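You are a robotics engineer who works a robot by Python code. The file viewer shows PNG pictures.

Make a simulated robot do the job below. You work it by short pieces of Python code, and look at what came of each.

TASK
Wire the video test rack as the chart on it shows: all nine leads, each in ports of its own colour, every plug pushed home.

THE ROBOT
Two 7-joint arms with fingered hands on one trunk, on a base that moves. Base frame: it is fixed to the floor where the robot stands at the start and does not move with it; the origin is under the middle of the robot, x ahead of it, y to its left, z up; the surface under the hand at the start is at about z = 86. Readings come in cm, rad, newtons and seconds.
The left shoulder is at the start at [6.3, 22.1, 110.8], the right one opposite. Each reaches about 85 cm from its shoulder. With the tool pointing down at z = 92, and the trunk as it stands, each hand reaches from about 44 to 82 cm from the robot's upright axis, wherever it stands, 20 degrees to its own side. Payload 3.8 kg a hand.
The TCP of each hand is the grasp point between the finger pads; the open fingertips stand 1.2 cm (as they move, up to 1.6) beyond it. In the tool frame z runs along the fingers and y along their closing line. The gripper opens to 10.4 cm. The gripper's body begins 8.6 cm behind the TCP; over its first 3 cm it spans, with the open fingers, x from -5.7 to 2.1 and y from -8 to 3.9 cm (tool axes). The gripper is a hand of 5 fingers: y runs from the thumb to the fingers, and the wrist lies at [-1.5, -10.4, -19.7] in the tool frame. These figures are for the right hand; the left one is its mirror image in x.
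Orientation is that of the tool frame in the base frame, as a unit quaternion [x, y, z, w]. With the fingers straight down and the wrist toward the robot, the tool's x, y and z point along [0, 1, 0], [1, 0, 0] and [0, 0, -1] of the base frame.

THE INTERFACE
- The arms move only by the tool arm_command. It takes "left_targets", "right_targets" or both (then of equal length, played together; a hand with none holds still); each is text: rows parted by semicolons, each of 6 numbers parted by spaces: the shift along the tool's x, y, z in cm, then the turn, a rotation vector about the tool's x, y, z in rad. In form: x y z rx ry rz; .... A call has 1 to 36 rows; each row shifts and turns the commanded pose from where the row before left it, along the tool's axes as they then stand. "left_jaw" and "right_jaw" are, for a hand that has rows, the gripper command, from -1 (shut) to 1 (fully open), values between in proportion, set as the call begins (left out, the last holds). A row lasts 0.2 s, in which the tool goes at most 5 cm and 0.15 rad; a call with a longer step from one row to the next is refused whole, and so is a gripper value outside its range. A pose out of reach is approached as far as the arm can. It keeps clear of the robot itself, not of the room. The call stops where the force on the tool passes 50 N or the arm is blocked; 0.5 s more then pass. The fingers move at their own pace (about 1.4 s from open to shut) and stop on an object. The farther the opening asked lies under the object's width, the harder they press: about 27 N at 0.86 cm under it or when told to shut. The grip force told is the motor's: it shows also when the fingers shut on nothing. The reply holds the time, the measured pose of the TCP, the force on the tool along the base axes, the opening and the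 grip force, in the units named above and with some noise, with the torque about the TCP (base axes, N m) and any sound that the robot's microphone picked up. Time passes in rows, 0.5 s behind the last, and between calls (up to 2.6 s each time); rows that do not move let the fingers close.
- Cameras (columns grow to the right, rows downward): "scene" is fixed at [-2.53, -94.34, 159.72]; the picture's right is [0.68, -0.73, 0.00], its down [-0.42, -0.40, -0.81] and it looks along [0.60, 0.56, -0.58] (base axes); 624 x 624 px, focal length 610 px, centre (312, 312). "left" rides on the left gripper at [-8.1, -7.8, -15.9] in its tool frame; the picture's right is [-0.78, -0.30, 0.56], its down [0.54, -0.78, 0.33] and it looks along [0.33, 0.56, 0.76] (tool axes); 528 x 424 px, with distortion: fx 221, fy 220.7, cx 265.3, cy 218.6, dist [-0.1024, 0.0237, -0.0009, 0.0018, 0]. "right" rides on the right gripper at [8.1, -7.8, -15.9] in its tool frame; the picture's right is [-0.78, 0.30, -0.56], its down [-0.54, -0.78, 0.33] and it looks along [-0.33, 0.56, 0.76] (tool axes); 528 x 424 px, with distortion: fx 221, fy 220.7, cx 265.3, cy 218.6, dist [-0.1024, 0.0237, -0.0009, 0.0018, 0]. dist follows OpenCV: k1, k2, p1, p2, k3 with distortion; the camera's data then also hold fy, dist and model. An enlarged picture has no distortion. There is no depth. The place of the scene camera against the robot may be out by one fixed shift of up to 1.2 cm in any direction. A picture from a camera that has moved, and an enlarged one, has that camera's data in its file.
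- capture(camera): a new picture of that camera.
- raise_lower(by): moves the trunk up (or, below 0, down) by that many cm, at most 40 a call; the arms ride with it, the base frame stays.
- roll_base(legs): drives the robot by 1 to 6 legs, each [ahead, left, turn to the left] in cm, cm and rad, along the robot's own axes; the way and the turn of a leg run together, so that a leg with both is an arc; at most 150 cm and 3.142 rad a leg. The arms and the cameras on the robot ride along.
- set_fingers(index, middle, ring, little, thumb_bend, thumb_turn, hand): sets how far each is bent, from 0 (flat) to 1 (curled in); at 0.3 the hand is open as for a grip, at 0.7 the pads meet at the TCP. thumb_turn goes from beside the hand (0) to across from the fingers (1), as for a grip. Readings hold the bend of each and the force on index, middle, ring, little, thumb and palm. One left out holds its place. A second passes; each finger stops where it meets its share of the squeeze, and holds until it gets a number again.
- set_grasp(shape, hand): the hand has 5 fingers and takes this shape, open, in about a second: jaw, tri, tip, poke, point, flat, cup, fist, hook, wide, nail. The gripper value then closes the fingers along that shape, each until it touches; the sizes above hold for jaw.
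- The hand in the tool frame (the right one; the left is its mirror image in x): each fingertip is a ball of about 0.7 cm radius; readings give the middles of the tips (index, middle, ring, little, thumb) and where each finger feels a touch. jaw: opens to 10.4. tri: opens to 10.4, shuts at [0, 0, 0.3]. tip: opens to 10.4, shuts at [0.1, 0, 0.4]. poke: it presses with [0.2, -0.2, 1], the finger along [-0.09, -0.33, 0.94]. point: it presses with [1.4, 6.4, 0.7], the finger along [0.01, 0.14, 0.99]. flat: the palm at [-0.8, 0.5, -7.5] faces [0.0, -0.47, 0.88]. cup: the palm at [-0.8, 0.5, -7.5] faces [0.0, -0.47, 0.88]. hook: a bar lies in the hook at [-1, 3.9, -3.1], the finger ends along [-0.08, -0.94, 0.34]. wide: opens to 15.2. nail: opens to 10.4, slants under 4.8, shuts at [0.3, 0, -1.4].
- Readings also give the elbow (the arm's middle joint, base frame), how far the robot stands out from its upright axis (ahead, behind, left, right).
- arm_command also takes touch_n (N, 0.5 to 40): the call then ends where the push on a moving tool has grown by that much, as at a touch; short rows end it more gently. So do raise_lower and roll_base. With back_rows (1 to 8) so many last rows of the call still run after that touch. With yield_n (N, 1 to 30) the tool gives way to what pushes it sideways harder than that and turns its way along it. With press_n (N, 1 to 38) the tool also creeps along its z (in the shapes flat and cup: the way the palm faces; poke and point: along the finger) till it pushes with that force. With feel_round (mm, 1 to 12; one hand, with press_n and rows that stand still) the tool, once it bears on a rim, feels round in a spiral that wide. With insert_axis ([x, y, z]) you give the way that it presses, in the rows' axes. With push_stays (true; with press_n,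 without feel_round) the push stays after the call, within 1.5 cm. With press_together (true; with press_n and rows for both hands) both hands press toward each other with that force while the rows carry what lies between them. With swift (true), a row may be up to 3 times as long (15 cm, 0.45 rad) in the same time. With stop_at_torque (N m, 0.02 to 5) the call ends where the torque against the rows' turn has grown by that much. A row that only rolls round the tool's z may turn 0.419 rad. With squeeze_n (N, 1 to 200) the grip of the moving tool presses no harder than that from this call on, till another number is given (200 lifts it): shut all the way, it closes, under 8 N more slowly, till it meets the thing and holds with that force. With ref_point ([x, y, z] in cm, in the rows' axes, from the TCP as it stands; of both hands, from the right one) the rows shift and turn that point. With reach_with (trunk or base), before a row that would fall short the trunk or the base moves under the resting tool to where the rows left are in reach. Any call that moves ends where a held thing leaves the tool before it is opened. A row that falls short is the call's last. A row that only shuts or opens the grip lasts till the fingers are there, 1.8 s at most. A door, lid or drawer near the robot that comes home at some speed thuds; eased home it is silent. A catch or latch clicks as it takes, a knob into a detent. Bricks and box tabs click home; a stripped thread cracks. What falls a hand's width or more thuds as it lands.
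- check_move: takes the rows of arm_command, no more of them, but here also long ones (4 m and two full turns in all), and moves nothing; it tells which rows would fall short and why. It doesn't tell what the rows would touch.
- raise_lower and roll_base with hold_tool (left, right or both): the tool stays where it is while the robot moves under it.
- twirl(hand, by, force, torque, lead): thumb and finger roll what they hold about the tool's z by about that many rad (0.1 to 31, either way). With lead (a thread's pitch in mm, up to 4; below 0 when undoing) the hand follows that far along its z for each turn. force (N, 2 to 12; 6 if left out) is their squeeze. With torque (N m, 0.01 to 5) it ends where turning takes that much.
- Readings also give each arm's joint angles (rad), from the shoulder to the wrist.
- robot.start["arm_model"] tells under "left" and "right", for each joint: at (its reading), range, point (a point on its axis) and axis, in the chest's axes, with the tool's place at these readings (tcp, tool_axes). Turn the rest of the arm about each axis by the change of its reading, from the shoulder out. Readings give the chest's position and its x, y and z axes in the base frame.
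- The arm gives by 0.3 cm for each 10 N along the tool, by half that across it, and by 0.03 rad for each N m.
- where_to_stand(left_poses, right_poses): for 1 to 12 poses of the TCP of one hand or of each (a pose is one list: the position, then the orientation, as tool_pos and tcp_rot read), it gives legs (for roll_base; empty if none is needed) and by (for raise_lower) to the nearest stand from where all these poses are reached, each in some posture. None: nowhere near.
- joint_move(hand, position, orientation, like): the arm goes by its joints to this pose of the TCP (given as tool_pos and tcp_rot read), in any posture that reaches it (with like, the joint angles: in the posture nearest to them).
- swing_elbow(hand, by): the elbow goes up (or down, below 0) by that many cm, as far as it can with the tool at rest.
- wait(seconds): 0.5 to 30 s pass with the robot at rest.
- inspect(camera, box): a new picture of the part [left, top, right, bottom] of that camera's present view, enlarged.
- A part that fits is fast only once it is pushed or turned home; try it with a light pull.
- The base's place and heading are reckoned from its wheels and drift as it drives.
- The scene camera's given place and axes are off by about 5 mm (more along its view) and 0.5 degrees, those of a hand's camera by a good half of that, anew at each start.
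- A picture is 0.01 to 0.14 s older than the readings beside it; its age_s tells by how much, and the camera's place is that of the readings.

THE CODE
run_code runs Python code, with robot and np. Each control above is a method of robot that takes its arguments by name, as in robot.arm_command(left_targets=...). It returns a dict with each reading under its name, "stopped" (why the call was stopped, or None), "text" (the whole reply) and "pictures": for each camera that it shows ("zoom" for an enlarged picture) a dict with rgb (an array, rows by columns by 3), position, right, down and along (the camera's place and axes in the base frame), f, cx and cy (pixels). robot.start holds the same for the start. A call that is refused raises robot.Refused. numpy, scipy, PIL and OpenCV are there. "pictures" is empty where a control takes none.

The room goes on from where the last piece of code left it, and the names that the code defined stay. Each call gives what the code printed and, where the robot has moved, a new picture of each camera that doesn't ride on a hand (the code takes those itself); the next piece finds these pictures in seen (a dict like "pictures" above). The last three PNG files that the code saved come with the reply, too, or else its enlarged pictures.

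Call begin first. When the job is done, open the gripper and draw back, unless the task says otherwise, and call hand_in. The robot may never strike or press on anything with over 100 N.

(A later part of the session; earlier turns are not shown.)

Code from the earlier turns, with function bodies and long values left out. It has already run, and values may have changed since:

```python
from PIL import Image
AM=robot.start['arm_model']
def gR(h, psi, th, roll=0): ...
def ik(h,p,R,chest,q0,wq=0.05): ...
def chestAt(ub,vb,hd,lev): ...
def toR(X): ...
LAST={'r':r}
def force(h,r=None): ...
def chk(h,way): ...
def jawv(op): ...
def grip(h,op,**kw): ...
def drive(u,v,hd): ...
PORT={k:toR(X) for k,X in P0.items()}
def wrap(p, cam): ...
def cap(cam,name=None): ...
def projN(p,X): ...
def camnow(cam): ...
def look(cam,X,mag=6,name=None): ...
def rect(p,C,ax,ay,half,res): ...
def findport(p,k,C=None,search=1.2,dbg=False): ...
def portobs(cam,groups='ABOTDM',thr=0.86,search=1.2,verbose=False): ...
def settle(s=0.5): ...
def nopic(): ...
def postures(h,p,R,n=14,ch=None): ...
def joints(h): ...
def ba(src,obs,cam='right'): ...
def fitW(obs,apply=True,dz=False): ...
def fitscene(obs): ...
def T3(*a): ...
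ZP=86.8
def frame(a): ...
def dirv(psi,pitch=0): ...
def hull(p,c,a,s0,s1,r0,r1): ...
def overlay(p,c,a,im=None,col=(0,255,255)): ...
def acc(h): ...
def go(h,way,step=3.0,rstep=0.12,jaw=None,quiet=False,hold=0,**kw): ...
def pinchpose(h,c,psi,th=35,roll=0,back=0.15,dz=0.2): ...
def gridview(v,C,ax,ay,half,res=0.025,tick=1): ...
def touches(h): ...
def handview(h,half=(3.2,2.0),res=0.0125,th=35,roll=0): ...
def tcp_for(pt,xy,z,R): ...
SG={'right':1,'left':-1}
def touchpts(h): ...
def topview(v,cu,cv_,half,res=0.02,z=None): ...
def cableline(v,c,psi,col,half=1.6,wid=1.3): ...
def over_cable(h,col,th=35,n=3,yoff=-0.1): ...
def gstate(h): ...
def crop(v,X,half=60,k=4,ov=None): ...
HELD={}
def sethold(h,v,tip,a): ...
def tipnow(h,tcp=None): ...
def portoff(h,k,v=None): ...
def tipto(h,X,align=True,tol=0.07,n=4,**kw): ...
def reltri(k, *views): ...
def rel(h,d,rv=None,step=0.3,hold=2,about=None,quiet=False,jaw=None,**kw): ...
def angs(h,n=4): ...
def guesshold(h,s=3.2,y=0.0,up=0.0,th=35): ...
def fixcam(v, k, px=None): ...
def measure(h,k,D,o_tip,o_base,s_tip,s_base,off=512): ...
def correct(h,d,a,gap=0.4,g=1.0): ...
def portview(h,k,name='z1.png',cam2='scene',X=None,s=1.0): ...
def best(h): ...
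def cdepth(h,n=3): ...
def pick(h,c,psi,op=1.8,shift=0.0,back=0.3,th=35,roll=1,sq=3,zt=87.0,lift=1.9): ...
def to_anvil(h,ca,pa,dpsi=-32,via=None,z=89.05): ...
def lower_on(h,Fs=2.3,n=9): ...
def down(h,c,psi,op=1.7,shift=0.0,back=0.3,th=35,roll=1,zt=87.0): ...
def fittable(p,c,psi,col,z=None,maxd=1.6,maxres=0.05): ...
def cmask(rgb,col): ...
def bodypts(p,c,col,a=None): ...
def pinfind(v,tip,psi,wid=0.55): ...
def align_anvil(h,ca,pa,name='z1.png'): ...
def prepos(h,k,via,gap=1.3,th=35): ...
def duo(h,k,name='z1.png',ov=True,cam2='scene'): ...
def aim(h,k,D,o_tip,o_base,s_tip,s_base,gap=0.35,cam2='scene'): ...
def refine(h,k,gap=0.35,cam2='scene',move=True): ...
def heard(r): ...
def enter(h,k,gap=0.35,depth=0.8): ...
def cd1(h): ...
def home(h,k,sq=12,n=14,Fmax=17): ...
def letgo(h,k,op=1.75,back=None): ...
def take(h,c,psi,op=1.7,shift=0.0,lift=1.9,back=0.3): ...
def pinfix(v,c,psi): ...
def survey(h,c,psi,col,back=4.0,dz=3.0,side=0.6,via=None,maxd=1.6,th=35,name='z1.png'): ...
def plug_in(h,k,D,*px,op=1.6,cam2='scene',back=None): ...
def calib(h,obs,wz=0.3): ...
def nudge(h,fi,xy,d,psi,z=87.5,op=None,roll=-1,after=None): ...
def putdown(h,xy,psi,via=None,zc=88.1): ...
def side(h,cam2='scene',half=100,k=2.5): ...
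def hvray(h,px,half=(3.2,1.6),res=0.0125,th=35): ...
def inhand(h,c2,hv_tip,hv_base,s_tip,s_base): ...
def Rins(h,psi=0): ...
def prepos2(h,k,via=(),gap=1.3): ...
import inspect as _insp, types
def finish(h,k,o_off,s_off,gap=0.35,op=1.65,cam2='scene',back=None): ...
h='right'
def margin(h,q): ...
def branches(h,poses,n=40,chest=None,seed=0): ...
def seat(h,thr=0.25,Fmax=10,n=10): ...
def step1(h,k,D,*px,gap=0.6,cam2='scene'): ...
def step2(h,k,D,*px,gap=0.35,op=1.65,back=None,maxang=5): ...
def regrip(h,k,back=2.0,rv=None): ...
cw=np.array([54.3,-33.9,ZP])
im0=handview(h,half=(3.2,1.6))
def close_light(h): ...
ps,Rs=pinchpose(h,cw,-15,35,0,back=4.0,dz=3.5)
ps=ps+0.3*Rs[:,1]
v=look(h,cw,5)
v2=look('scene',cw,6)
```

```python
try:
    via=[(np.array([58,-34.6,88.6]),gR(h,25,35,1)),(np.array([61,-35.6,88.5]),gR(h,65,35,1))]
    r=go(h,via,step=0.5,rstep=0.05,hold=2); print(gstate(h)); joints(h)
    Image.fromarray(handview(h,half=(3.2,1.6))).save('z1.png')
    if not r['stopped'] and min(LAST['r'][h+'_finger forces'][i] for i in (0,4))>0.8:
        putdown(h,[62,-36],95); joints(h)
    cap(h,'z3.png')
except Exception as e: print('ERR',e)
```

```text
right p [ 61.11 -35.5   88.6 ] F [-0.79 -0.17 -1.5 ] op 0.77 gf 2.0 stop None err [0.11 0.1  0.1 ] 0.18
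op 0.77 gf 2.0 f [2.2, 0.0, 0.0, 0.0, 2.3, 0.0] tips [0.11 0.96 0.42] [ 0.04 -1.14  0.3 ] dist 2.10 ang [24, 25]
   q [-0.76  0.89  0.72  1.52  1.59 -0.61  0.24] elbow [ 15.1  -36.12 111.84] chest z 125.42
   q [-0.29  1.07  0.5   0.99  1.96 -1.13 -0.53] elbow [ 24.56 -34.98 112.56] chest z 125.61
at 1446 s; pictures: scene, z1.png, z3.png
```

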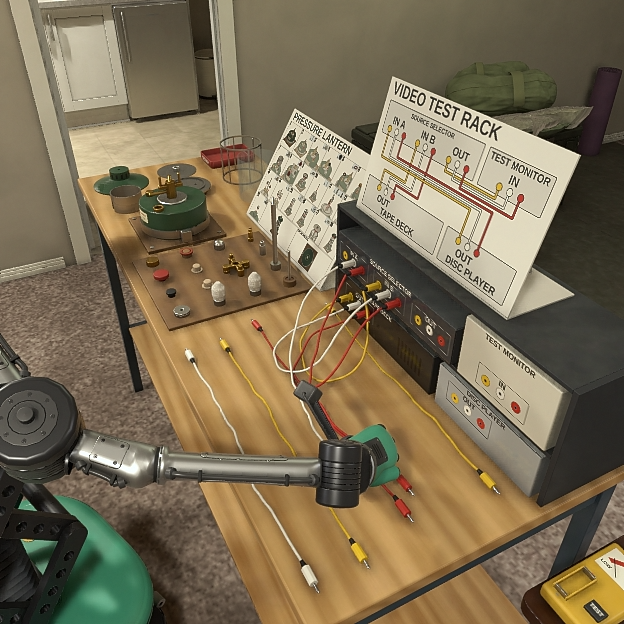

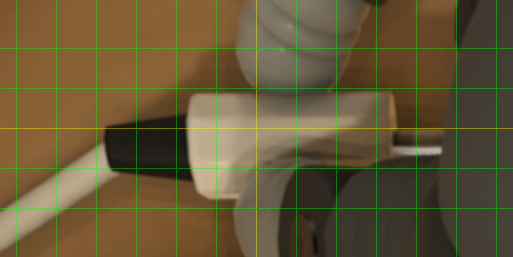

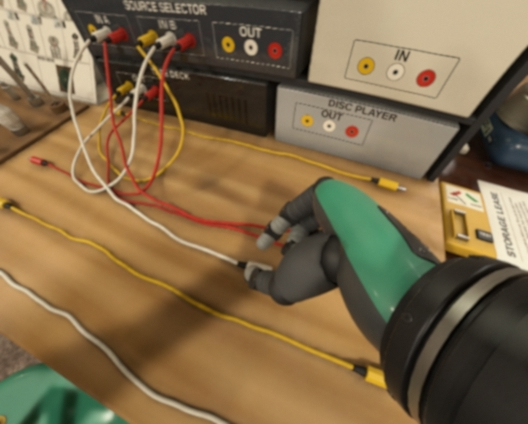

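```python
p,R=acc(h)
r=go(h,[(p+[-1,0,6],R),(np.array([55,-20,102.]),gR(h,85,35)),(np.array([55,-5,100.]),gR(h,90,35))],step=2,rstep=0.08,hold=1); joints(h)
look('scene',[62,-30,87],3,'z3.png')
try:
    c,psi=survey(h,[56.83,0.8],90,'y',back=3.0,dz=4.0); joints(h)
    v=look(h,[49.7,1,ZP],4.5); ca,pa=fittable(v,[49.7,1],90,'w'); ca=pinfix(v,ca,pa)
    Image.fromarray(overlay(v,ca,dirv(pa))).save('z2.png'); print(c,psi,ca,pa)
except Exception as e: print('ERR',e)
```

```text
right p [ 55.03  -4.68 100.04] F [ 0.44 -0.06  0.2 ] op 1.76 gf 0.3 stop None err [0.03 0.32 0.04] 0.07
   q [-0.68  0.96  0.6   2.32  1.06 -0.86  0.91] elbow [ 17.6  -36.32 111.98] chest z 125.32
plug y [56.72  0.66 86.8 ] psi 91.2 res 0.019
  pin says -0.01
   q [-0.52  0.98  0.21  2.14  0.85 -0.65  0.96] elbow [ 19.71 -35.16 110.5 ] chest z 125.34
plug w [49.74  0.85 86.8 ] psi 89.9 res 0.021
  pin says -0.11
[56.72  0.65 86.8 ] 91.19079070589339 [49.74  0.74 86.8 ] 89.89488707473065
at 1453 s; pictures: scene, z3.png, z1.png, z2.png
```

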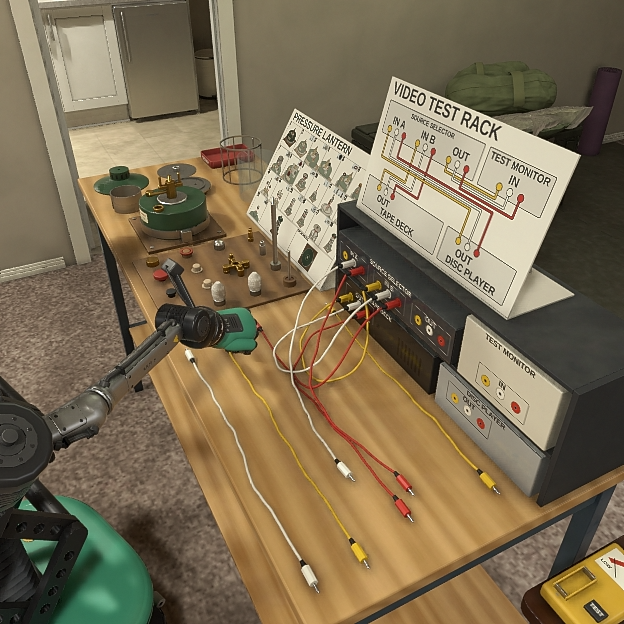

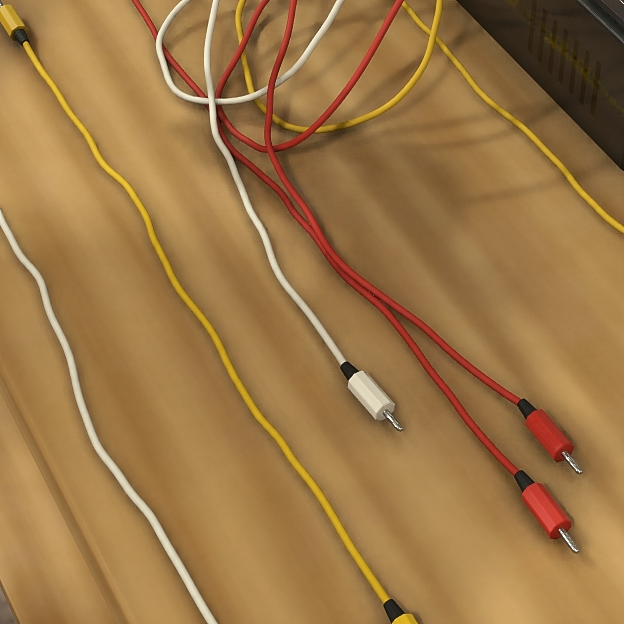

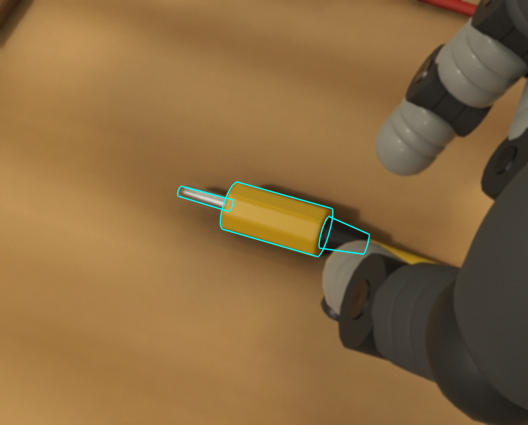

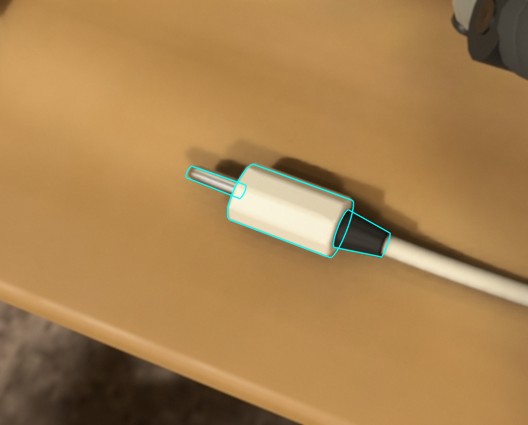

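```python
t=chk(h,[(np.array([56.7,0.4,88]),gR(h,91,35)),(np.array([49.7,0.4,88]),gR(h,66,35))]); print(t)
try:
    if 'every row' in t:
        take(h,c,psi,op=1.7,back=0.35)
        im=to_anvil(h,ca,pa,dpsi=-23); align_anvil(h,ca,pa); cd=cdepth(h,2); print(gstate(h),cd); joints(h)
        if cd is not None and cd<0.6: seat(h,thr=0.24)
except Exception as e: print('ERR',e)
print(best(h)[0],gstate(h))
```

```text
every row is in reach
right fingertips at the last pose, as now bent (base frame): [[48.7, -17.6, 87.8], [44.8, -19.0, 91.4], [43.3, -20.1, 91.1], [42.3, -21.0, 91.0], [46.3, -15.5, 87.8]]
  ! ["stopped in row 6 (right hand): the force on the tool changed by as much as was asked; the commanded pose now lies on the row's line, as far along as the tool got"]
 down z 87.31 [0.41 0.35 2.  ] [0.9, 0.0, 0.0, 0.0, 0.9, 0.0]
 close 0.7 [-0.09 -0.03  1.2 ] op 0.87 gf 3.5 f [2.3, 0.0, 0.0, 0.0, 3.5, 0.0] tips [0.1  1.11 0.38] [ 0.08 -1.24  0.28] dist 2.35 ang [10, 45] 0.5158475
 held op 0.80 gf 2.5 f [2.6, 0.1, 0.0, 0.0, 2.5, 0.1] tips [0.1  1.11 0.38] [ 0.18 -1.12  0.33] dist 2.23 ang [13, 23] 0.4045475
 over anvil [-0.05 -0.03  0.18] op 0.80 gf 2.8 f [2.4, 0.1, 0.0, 0.1, 2.4, 0.0] tips [0.1  1.11 0.38] [ 0.18 -1.12  0.33] dist 2.23 ang [16, 25]
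 anvil off [0.25 0.16 0.  ]
 anvil off [-0.11 -0.09  0.  ]
op 0.80 gf 2.7 f [2.5, 0.0, 0.0, 0.0, 2.4, 0.1] tips [0.1  1.11 0.38] [ 0.18 -1.12  0.33] dist 2.23 ang [11, 22] 0.38368749999999996
   q [-0.59  0.44  0.03  2.41 -0.01 -0.94  1.38] elbow [  8.54 -26.15 102.39] chest z 125.34
 on anvil i 2 z 88.45 [0.17 1.33 3.1 ] op 0.80 gf 2.9 f [2.6, 0.0, 0.1, 0.0, 3.4, 0.1] tips [0.1  1.11 0.38] [ 0.12 -1.24  0.23] dist 2.35 ang [20, 24]
   [-0.62  1.16  3.  ] 3.1 0.3991166666666666
   [-0.21  1.2   3.7 ] 3.1 0.3421949999999999
   [-0.79 -0.17  5.1 ] 3.5 0.3862833333333332
   [-0.55 -1.15  5.8 ] 4.2 0.33137999999999995
   [-0.67  0.08  6.7 ] 4.3 0.3188033333333333
   [-0.63 -0.33 -0.2 ] 2.2 0.2046683333333333
 seated op 0.79 gf 2.3 f [2.4, 0.1, 0.0, 0.1, 2.6, 0.1] tips [0.1  1.11 0.41] [ 0.1  -1.04  0.32] dist 2.15 ang [-15, -7] 0.12784625
[49.82  0.61 88.86] op 0.79 gf 3.2 f [2.5, 0.1, 0.0, 0.1, 2.4, 0.0] tips [0.1  1.11 0.41] [ 0.1  -1.04  0.32] dist 2.15 ang [-14, -1]
at 1494 s; pictures: scene, z2.png, z1.png, z3.png
```

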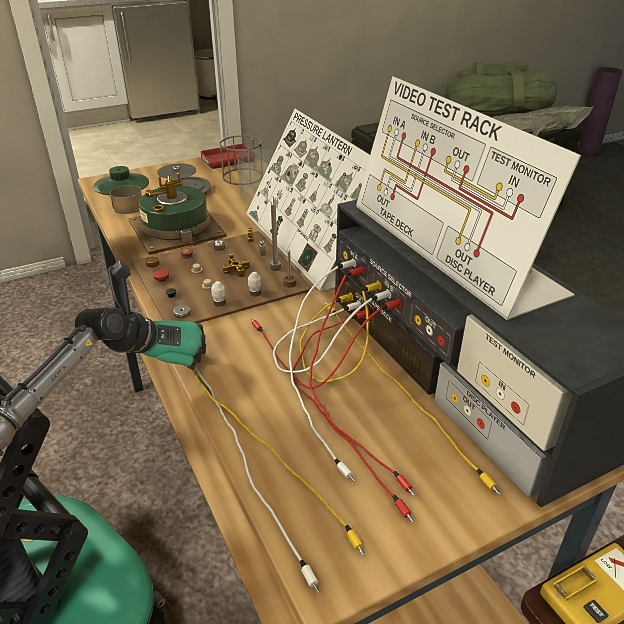

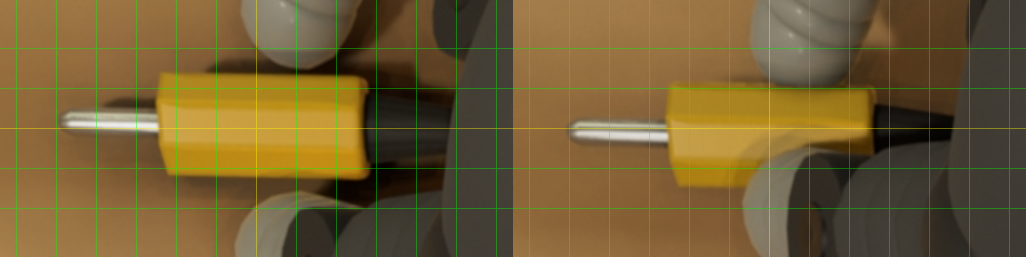

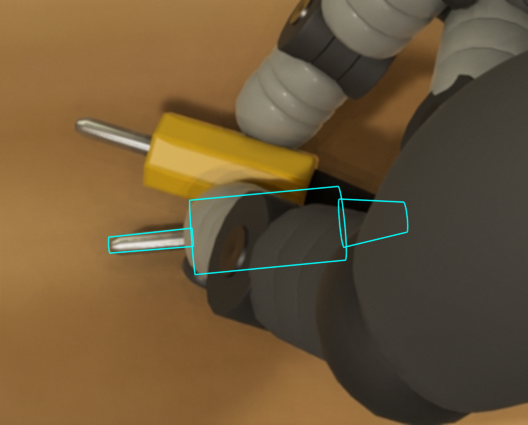

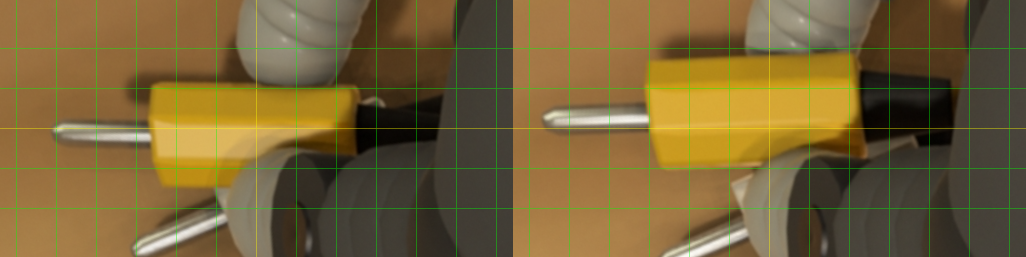

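```python
k='Ay'
p,R=acc(h)
r=go(h,[(p+[0.5,0,2.5],R),(np.array([55,-1,97]),gR(h,82,35))],step=0.7,rstep=0.05,hold=2); print(gstate(h))
way=[(np.array([60,0,104]),gR(h,82,35)),(np.array([67,1,104]),gR(h,55,35)),(np.array([73,1.8,102.5]),gR(h,22,35))]
r=go(h,way,step=0.8,rstep=0.05,hold=2); print(gstate(h)); joints(h)
look('scene',[68,-18,91],2.2,'z2.png')
if not r['stopped'] and min(LAST['r'][h+'_finger forces'][i] for i in (0,4))>1:
    prepos(h,k,via=[],gap=1.5); joints(h)
    D=duo(h,k)
```

```text
right p [55.12 -0.88 97.03] F [-0.34  1.26 -0.2 ] op 0.79 gf 3.2 stop None err [0.12 0.12 0.03] 0.33
op 0.79 gf 3.2 f [2.5, 0.0, 0.0, 0.0, 2.5, 0.1] tips [0.1  1.11 0.41] [ 0.1  -1.04  0.32] dist 2.15 ang [-28, -14]
right p [ 72.79   1.83 102.55] F [ 0.77 -0.68 -0.1 ] op 0.79 gf 3.0 stop None err [-0.21  0.03  0.05] 0.37
op 0.79 gf 3.0 f [2.5, 0.0, 0.0, 0.0, 2.5, 0.0] tips [0.1  1.11 0.41] [ 0.1  -1.04  0.32] dist 2.15 ang [-20, -12]
   q [ 0.63  0.49 -0.45  1.76 -0.13 -1.78  1.98] elbow [ 37.04 -16.12 104.79] chest z 125.4
right p [79.06  1.56 99.13] F [-0.69 -0.14  0.1 ] op 0.79 gf 2.4 stop None err [ 0.08 -0.08 -0.1 ] 0.34
op 0.79 gf 2.4 f [2.5, 0.1, 0.0, 0.1, 2.5, 0.0] tips [0.1  1.11 0.41] [ 0.1  -1.04  0.32] dist 2.15 ang [-16, -17]
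   q [ 0.9   0.25 -0.49  1.14 -0.34 -1.78  2.25] elbow [ 40.58  -7.27 107.95] chest z 125.4
at 1508 s; pictures: scene, z2.png, z1.png
```

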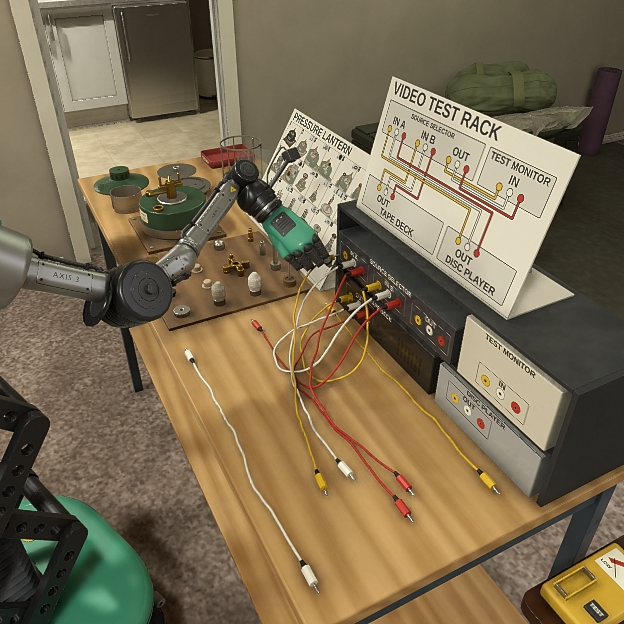

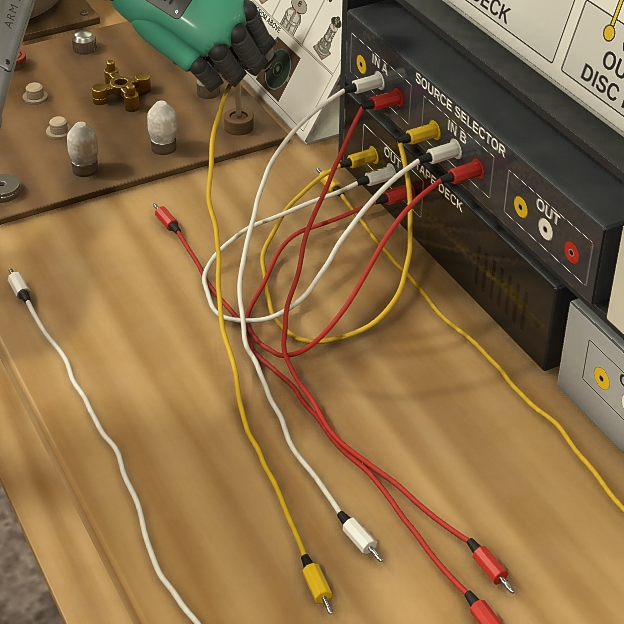

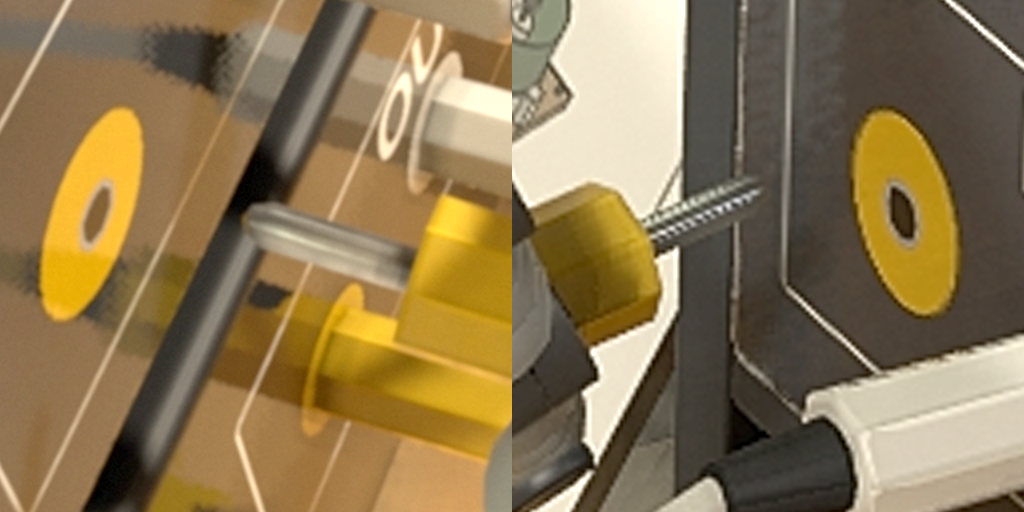

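```python
try:
    D=step1(h,k,D,(243,220),(411,269),(764,187),(648,236))
except Exception as e: print('ERR',e)
```

```text
tip-hole [-1.36 -0.01  0.62] miss 0.01 yaw 3.1 pitch 6.6 camfix [-0.04 -0.02 -0.  ] [0. 0. 0.]
in tool (array([ 3.12, -0.26,  1.34]), array([ 0.88, -0.06,  0.47]))
   [79.57  1.63 99.04] F [-0.4   1.45 -0.2 ] 2.5 2.5
op 0.79 gf 2.8 f [2.5, 0.0, 0.0, 0.1, 2.5, 0.0] tips [0.1  1.11 0.41] [ 0.1  -1.04  0.32] dist 2.15 ang [-7, -16]
   q [ 1.02  0.18 -0.47  0.91 -0.32 -1.8   2.21] elbow [ 42.09  -4.59 111.19] chest z 125.4
at 1510 s; pictures: scene, z1.png
```

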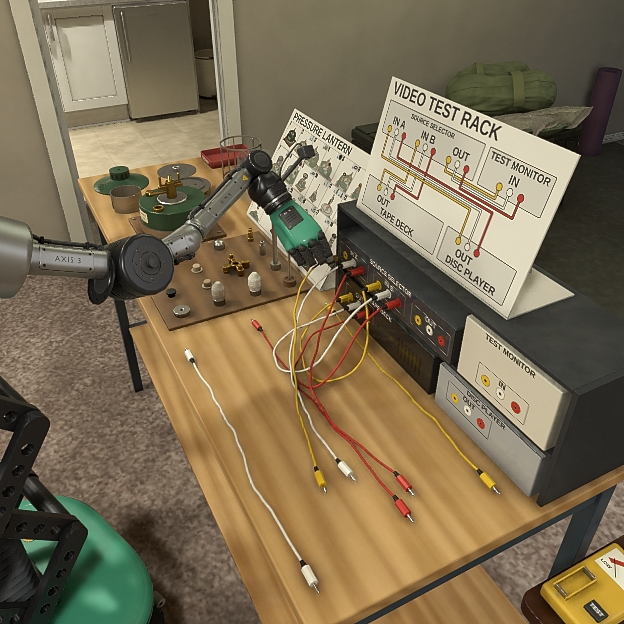

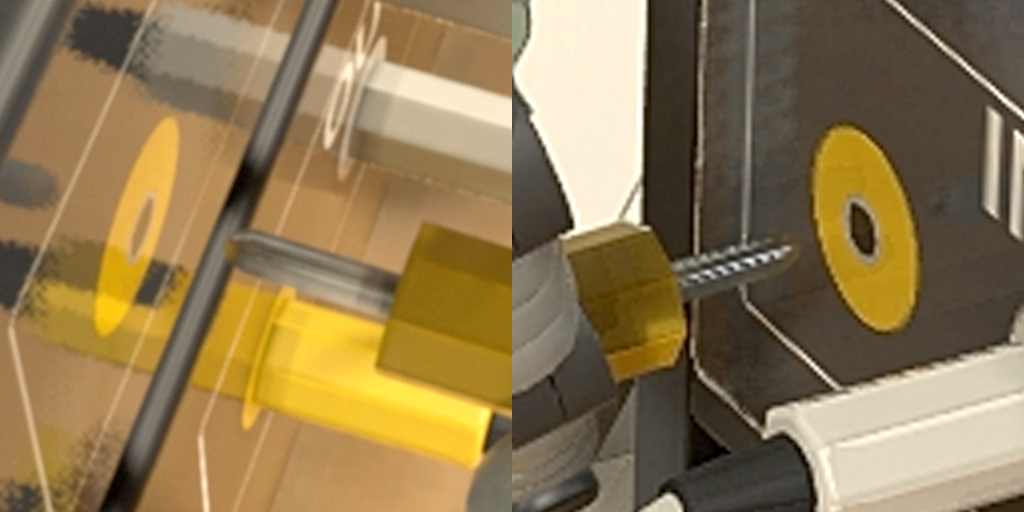

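```python
try:
    print(step2(h,k,D,(224,248),(392,297),(800,247),(678,281),op=1.65))
except Exception as e: print('ERR',e)
```

```text
tip-hole [-0.66 -0.05  0.02] miss 0.02 yaw 0.2 pitch 0.4 camfix [ 0.01 -0.04  0.02] [0. 0. 0.]
in tool (array([ 3.15, -0.29,  1.31]), array([ 0.88, -0.06,  0.46]))
  depth -0.15 [-0.16 -0.16 -0.7 ] 2.5 2.5
  depth 0.05 [ 0.12  0.57 -0.5 ] 2.5 2.5
  depth 0.25 [-0.45  0.37 -0.5 ] 2.6 2.6
  depth 0.45 [-1.33 -0.15 -0.7 ] 2.6 2.5
  depth 0.65 [-2.15  0.09 -0.5 ] 5.3 5.1
  depth 0.80 [-4.27  0.09 -0.7 ] 5.4 5.5
op 0.83 gf 5.8 f [5.4, 0.1, 0.0, 0.0, 5.5, 0.0] tips [0.11 1.05 0.36] [ 0.04 -1.09  0.29] dist 2.14 ang [-7, -15] 0.1340325
   [-2.4 -0.1 -0.5] 9.6 10.5 -0.01
   [-5.86  0.37 -1.4 ] 9.7 10.2 0.03
   [-6.42  0.18 -1.3 ] 9.5 10.4 0.01
   [-7.35  1.01 -0.5 ] 9.4 10.2 0.01
   [-7.68  1.64 -1.3 ] 9.7 10.8 0.08
   [-9.47  0.69 -1.9 ] 9.3 10.3 -0.07
   [-9.49  0.15 -2.5 ] 9.0 9.3 -0.01
   [-8.19  0.08 -3.2 ] 8.2 8.8 -0.21
NO SNAP
False
at 1536 s; pictures: scene, z2.png
```

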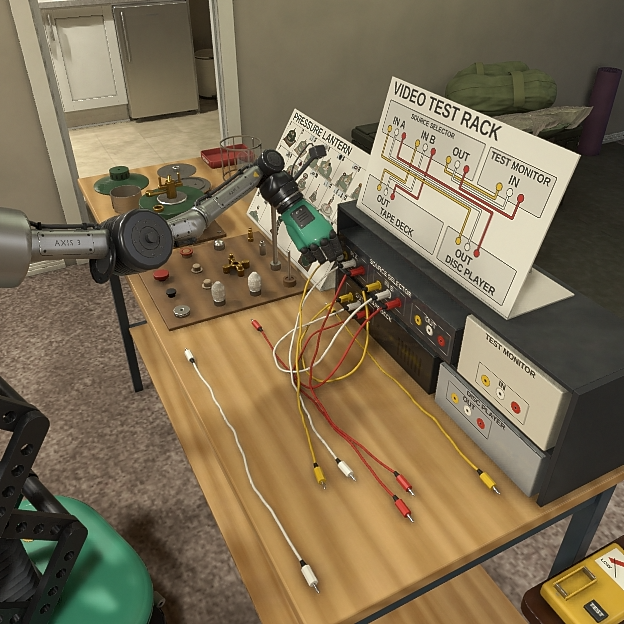

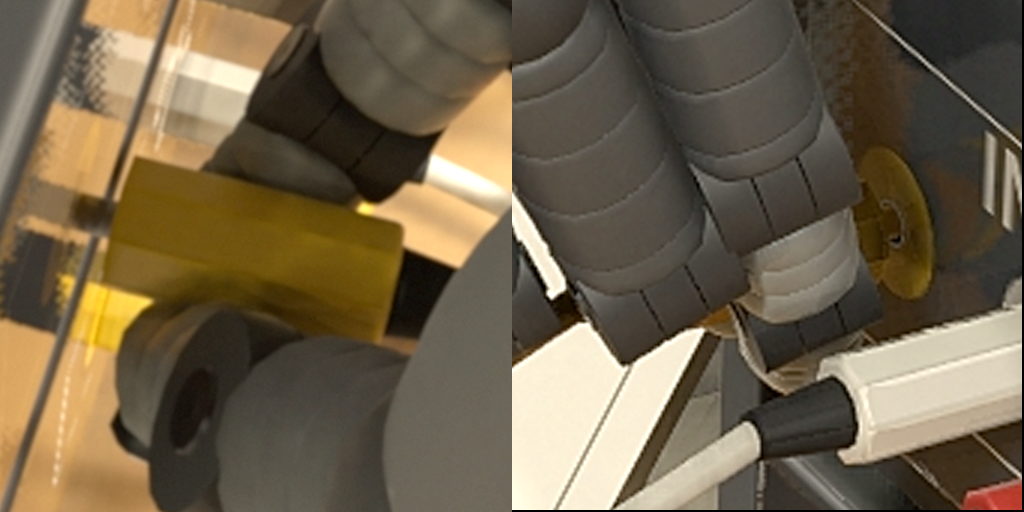

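```python
F=force(h); rel(h,[0.03*F[0],0,0.02*F[2]],step=0.1,hold=3)
r=grip(h,1.7,squeeze_n=3); r=settle(0.8); print(force(h),gstate(h))
regrip(h,k,rv=[0,-5,0])
portview(h,k,'z1.png')
r=grip(h,0.3,squeeze_n=6); r=settle(0.6); cd=cdepth(h,3); print(force(h),gstate(h),cd)
if cd is not None and abs(cd-0.22)<0.11:
    if home(h,k,sq=13): letgo(h,k,op=1.7); print('home')
    else: print('NO SNAP')
else: portview(h,k,'z2.png')
```

```text
[81.98  1.64 98.5 ] F [-5.42  0.95 -1.8 ] 8.1 8.6
[0.34 2.03 1.6 ] op 1.68 gf 0.1 f [3.4, 0.0, 0.0, 0.0, 0.0, 0.1] tips [0.   1.39 0.35] [ 0.12 -1.54  0.33] dist 2.93 ang [-34]
move [-0.5  -0.17  0.74]
   [81.49  1.61 98.69] F [-0.9   2.86  1.9 ] 3.8 0.0
left [-0.07 -0.05  0.47]
   [81.53  1.4  99.12] F [-0.81 -0.71 -0.2 ] 0.6 0.2
left [-0.19  0.18  0.04]
   [81.4   1.66 99.01] F [ 0.44 -0.06  0.2 ] 0.0 0.0
left [0.02 0.08 0.1 ]
   [81.36  1.71 99.05] F [ 0.41  0.35 -0.2 ] 0.0 0.0
[ 0.11 -0.92 -1.3 ] op 0.91 gf 5.8 f [5.8, 0.1, 0.0, 0.0, 5.2, 0.0] tips [0.08 1.06 0.36] [ 0.01 -1.08  0.32] dist 2.14 ang [-18, -9] 0.17464999999999997
   [-1.36 -0.05  0.5 ] 11.6 11.5 0.15
   [-5.95  0.03 -0.7 ] 12.0 11.5 0.21
   [-8.79 -0.34 -0.5 ] 11.9 11.8 0.14
   [-11.14  -1.49  -0.2 ] 12.3 11.9 0.23
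   [-11.85  -0.68  -0.6 ] 11.7 11.7 0.17
  ! ['heard: snap']
   [-9.16 -0.47  0.  ] 11.8 11.5 0.14
 open [-0.48  0.47  0.6 ] [0.0, 0.0, 0.0, 0.0, 0.0, 0.0]
home
at 1566 s; pictures: scene, z1.png, z2.png, z3.png
```

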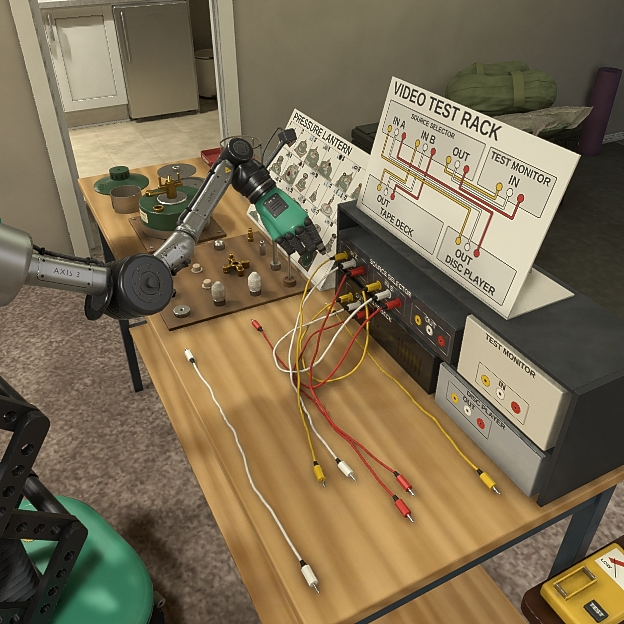

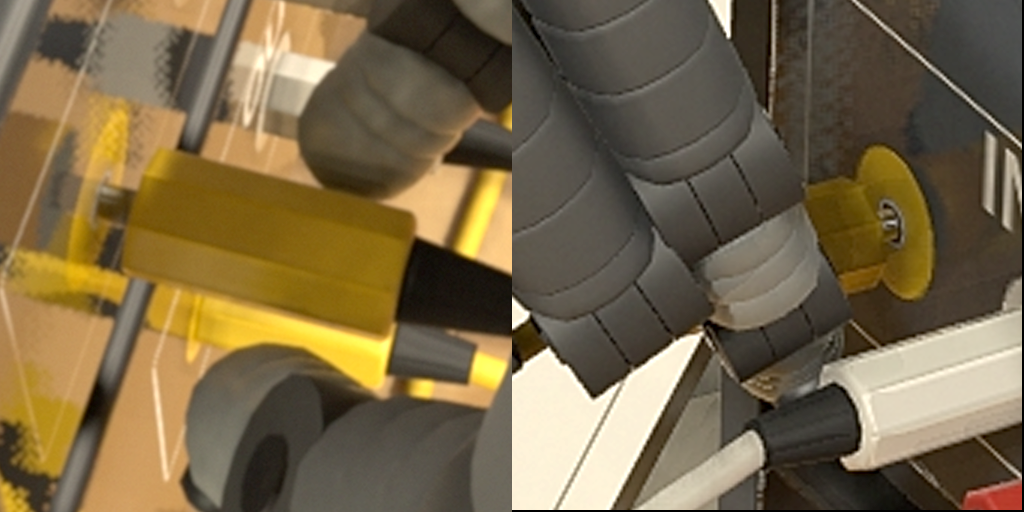

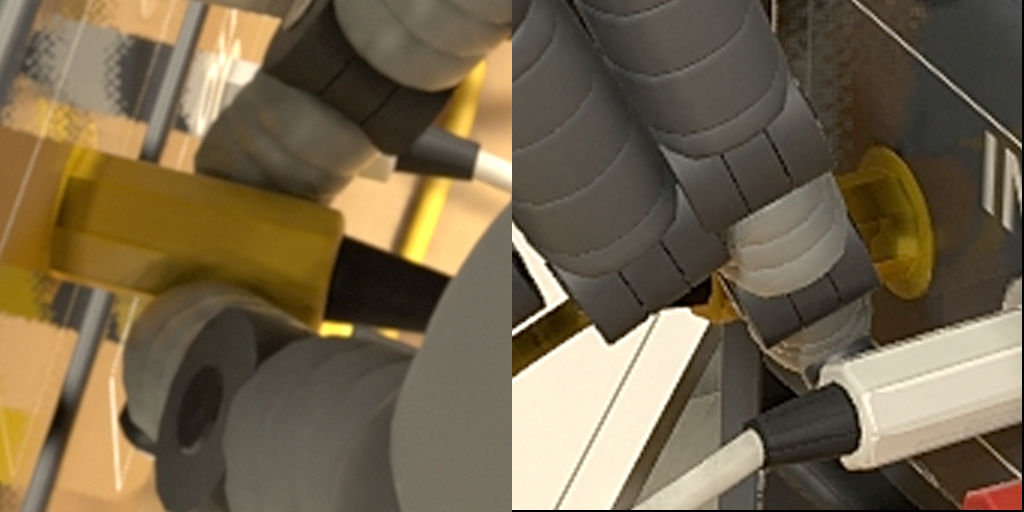

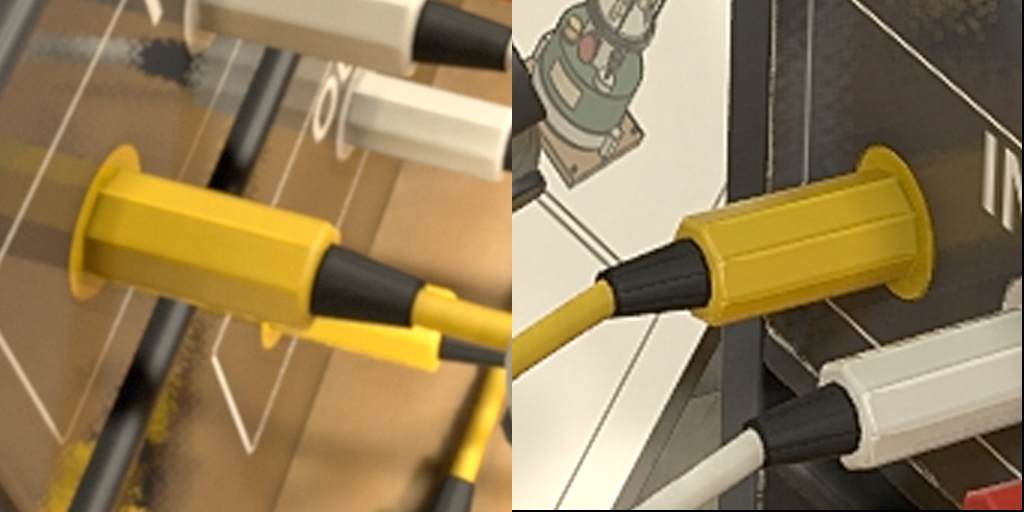

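```python
p,R=acc(h)
r=go(h,[(p+[-3,1,4],R),(np.array([68,0,110]),gR(h,50,35)),(np.array([62,-12,116]),gR(h,65,35))],step=2,rstep=0.1,hold=1); joints(h)
print(LAST['r']['stands out'])
drive(7,-50,-20)
print('hands',acc('left')[0],acc('right')[0],'elbows',toR(LAST['r']['left_elbow']),toR(LAST['r']['right_elbow']))
joints('left'); settle(0.6)
o1=[a for a in portobs('left','ODM',search=2.5,verbose=True) if a['sc']>0.9]
cap('left','z1.png'); cap('right','z2.png')
```

```text
right p [ 61.9  -11.86 116.16] F [0.46 0.8  0.5 ] op 1.59 gf 0.0 stop None err [-0.1   0.14  0.16] 0.13
   q [ 0.3   0.58  0.55  2.25  0.66 -1.82  0.93] elbow [ 30.58 -22.94 102.96] chest z 125.3
[46.4, 38.0, 51.9, 48.5]
base [  7.   -50.09 -20.58] None [] [46.3, 36.8, 51.9, 48.6]
hands [ 53.38 -29.26 123.01] [  33.77 -102.57  116.  ] elbows [ 31.35 -11.65 107.81] [  3.03 -90.66 103.18]
   q [ 0.33  0.81  0.67  2.42  1.04 -2.    1.17] elbow [ 31.35 -11.65 107.81] chest z 125.3
Oy [ 0.   -0.87 -0.34] 0.97
Ow [ 0.   -0.91 -0.36] 0.97
Or [ 0.   -0.94 -0.39] 0.97
Dy [ 0.   -0.93 -0.51] 0.96
Dw [ 0.   -0.98 -0.54] 0.82
Dr [ 0.   -1.03 -0.56] 0.96
My [ 0.   -1.06 -0.46] 0.95
Mw [ 0.   -1.11 -0.49] 0.86
Mr [ 0.   -1.16 -0.52] 0.96
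at 1578 s; pictures: scene, z1.png, z2.png
```

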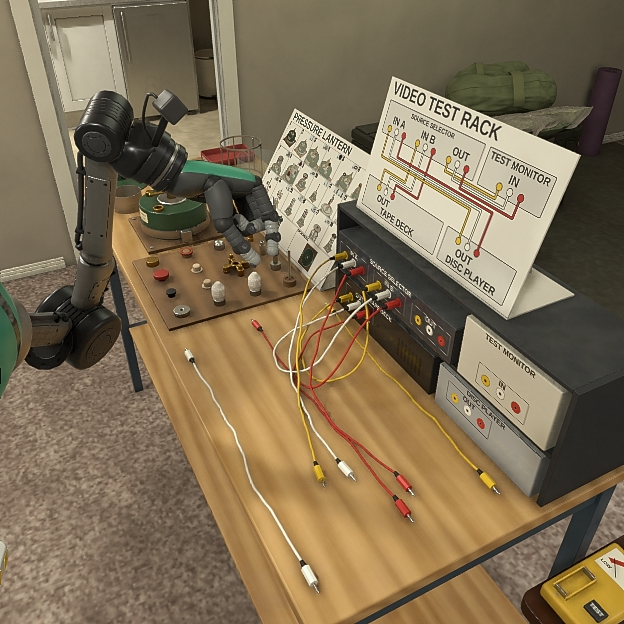

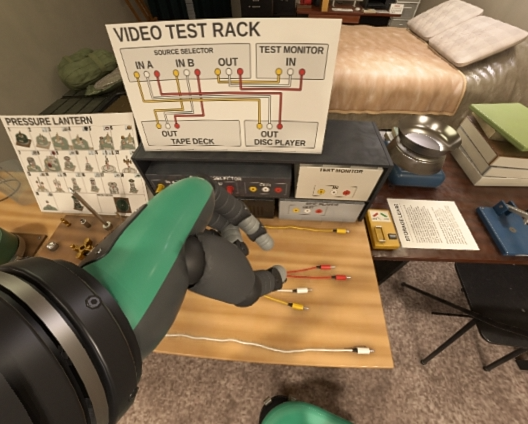

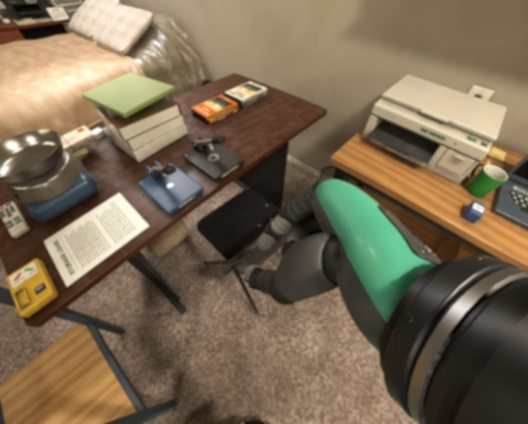

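```python
h='left'
fitW(o1)
go(h,[(np.array([66,-34,110.]),gR(h,-70,35))],step=2.5,rstep=0.1,hold=4); joints(h)
o2=[a for a in portobs(h,'ODM',search=1.5) if a['sc']>0.9]
go(h,[(np.array([71,-38,99.]),gR(h,-45,35))],step=2.5,rstep=0.1,hold=4); joints(h)
o3=[a for a in portobs(h,'ODM',search=1.5) if a['sc']>0.9]
fitW(o1+o2+o3); print(len(o1),len(o2),len(o3))
cap(h,'z1.png')
v=look(h,[80.3,-48,ZP],4.5); cy3,py3=fittable(v,[80.3,-48],-90,'y'); Image.fromarray(overlay(v,cy3,dirv(py3))).save('z2.png')
print('scene cam',cap('scene')['position'])
```

```text
fitW n 7 shift [-0.67 -0.74 -0.  ] yaw -0.39 rms 0.017
left p [ 66.12 -33.94 110.06] F [-0.73  0.27 -0.6 ] op 1.54 gf 0.0 stop None err [0.12 0.06 0.06] 0.24
   q [ 0.19  0.81  0.24  2.13  0.73 -1.43  1.16] elbow [ 29.44 -11.2  105.94] chest z 125.43
left p [ 70.85 -38.15  98.8 ] F [-0.46 -0.49  1.  ] op 1.54 gf 0.1 stop None err [-0.15 -0.15 -0.2 ] 0.07
   q [ 0.29  0.58 -0.16  1.94  0.06 -1.41  1.62] elbow [ 30.4  -17.74 101.96] chest z 125.34
fitW n 19 shift [0.01 0.   0.  ] yaw 0.15 rms 0.074
7 5 7
plug y [ 80.03 -47.87  86.8 ] psi -93.4 res 0.034
scene cam [ 29.07 -88.54 160.63]
at 1582 s; pictures: scene, z1.png, z2.png
```

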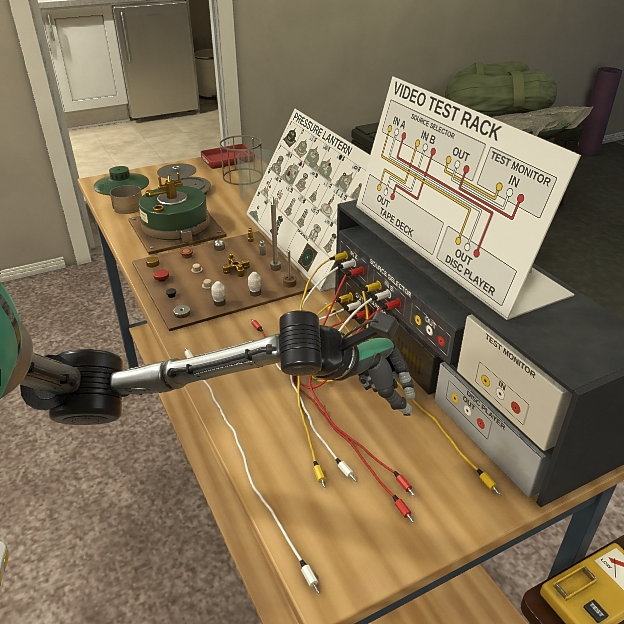

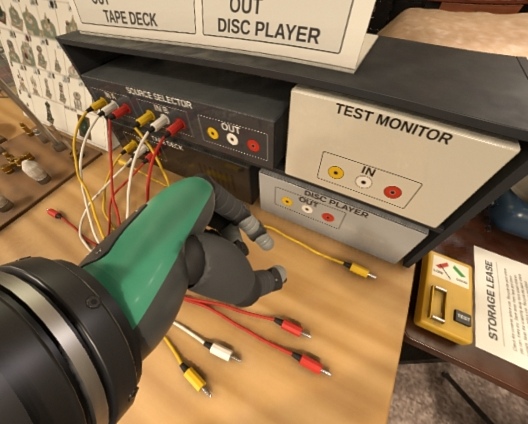

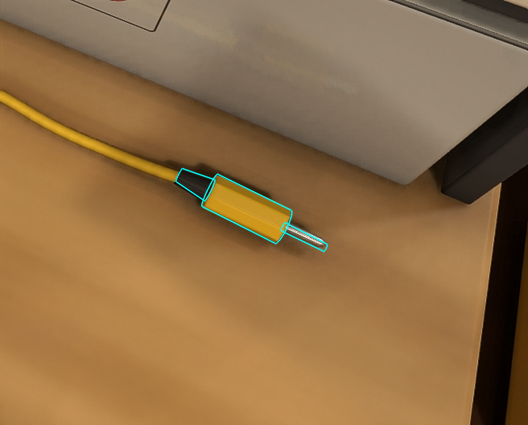

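```python
R=gR(h,-3,35,SG[h]); tip=np.array([0,-0.1,0.33])
def at(u,v,z): 
    p=np.array([u,v,0.])-R@tip; p[2]=z; return p
way=[(at(76,-47.8,95),R),(at(81.9,-47.9,90),R)]
print(chk(h,way+[(at(81.9,-47.9,87.4),R),(at(74.3,-47.9,87.4),R)]))
r=go(h,way[:1],step=2,rstep=0.08,jaw=jawv(0.5),hold=2)
r=go(h,way[1:],step=0.5,touch_n=3,hold=2); joints(h); print(gstate(h))
if not r['stopped']:
    r=go(h,[(at(81.9,-47.9,87.45),R)],step=0.3,touch_n=2.5,hold=2); print(gstate(h),touches(h))
look(h,[81,-48,87],4,'z1.png')
```

```text
left hand would fall short: row 3 (row 3: the arm is stretched; short by 1.0 cm and 0.0 rad; another posture of the arm reaches the last pose; with reach_with the robot looks for a place from which the rows are in reach)
left fingertips at the last pose, as now bent (base frame): [[54.4, -69.8, 87.2], [50.2, -70.1, 91.0], [48.5, -69.7, 90.7], [47.3, -69.3, 90.6], [53.1, -72.7, 87.4]]
left p [ 75.73 -47.62  95.18] F [ 1.08 -0.04  0.6 ] op 0.45 gf 0.0 stop None err [-0.08  0.07  0.18] 0.38
left p [ 81.84 -47.86  89.91] F [0.  0.  0.6] op 0.45 gf 0.1 stop None err [ 0.12 -0.07 -0.09] 0.25
   q [ 1.13 -0.07 -0.4   0.34 -0.53 -1.33  2.47] elbow [ 41.22 -41.65 113.97] chest z 125.32
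op 0.45 gf 0.1 f [0.1, 0.0, 0.0, 0.0, 0.0, 0.0] tips [-0.08  0.97  0.41] [-0.02 -0.91  0.31] dist 1.88 ang []
  ! ['left hand out of reach, approached as far as the arm can: row 6 (row 6: the arm is stretched; short by 0.3 cm and 0.0 rad)']
left p [ 81.62 -47.68  88.56] F [ 0.15  0.16 -0.6 ] op 0.45 gf 0.1 stop None err [-0.09  0.11  1.11] 0.39
op 0.45 gf 0.1 f [0.1, 0.0, 0.1, 0.0, 0.0, 0.1] tips [-0.08  0.97  0.41] [-0.02 -0.91  0.31] dist 1.88 ang [] []
at 1591 s; pictures: scene, z1.png
```

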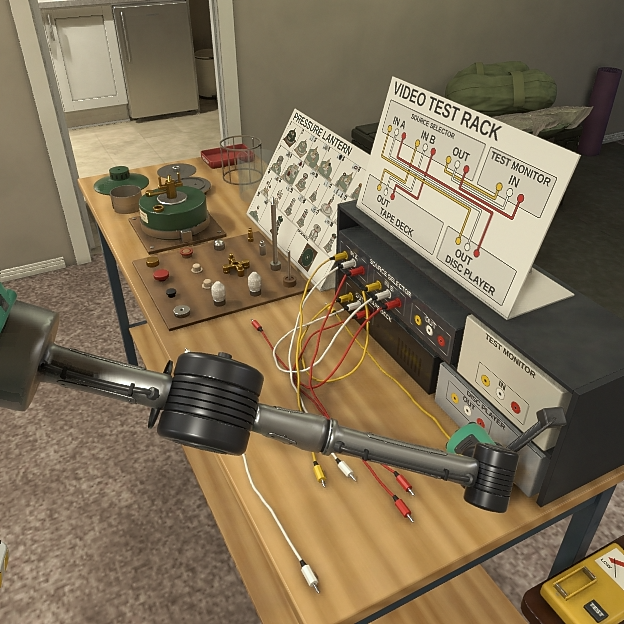

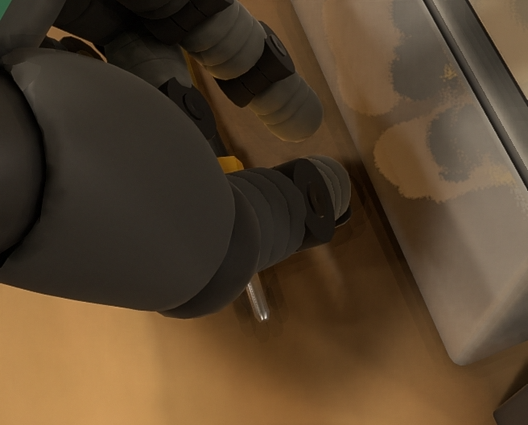

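```python
r=go(h,[(at(81,-47.5,92),R),(np.array([72,-42,100]),gR(h,-35,35))],step=1.5,rstep=0.08,hold=1); joints(h)
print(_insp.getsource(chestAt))
guesshold(h,3.0,-0.05,0.2); Ri=gR(h,0,33)
PS={'y1pick':(np.array([57.5,-34,87.2]),gR(h,-115,35)),'anv':(np.array([62,-36,88]),gR(h,-63,35)),'r2pick':(np.array([68.5,-41,87.2]),gR(h,-88,35)),'y3pick':(np.array([73,-47,87.2]),gR(h,-95,35)),'rake':(at(81.9,-47.9,87.4),R)}
for k in ('Dy','Dr','My','Mr','Oy'): PS[k]=(PORT[k]+[1.4,0,0]-Ri@HELD[h][0],Ri)
for st in [(7,-50,-20),(9,-60,-20),(11,-58,-25),(11,-62,-30),(9,-65,-20)]:
    ch=chestAt(*st); out=[]
    for n,(p,Rr) in PS.items():
        q=np.array([0.3,0.5,-0.1,1.7,0.1,-1.3,1.4]); mid=np.array(AM[h]['range']).mean(1)
        q,e=ik(h,p,Rr,ch,q)
        for it in range(5):
            m=margin(h,q); q,e=ik(h,p,Rr,ch,q+np.sign(mid-q)*np.clip(0.7-m,0,0.7)*0.6)
        m=margin(h,q); out.append('%s %.2f/j%d%s'%(n,m.min(),m.argmin()+1,'' if e<0.1 else ' X'))
    print(st,' | '.join(out))
nopic()
```

```text
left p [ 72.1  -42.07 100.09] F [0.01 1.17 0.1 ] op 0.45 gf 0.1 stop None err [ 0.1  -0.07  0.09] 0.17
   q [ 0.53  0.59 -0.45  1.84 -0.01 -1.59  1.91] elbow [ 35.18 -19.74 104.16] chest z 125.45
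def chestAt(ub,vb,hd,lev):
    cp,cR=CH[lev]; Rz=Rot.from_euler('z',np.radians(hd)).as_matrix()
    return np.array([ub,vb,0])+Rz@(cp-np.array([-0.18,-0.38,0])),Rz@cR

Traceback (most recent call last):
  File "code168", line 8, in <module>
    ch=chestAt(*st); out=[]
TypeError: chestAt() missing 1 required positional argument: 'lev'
at 1594 s; pictures: scene
```

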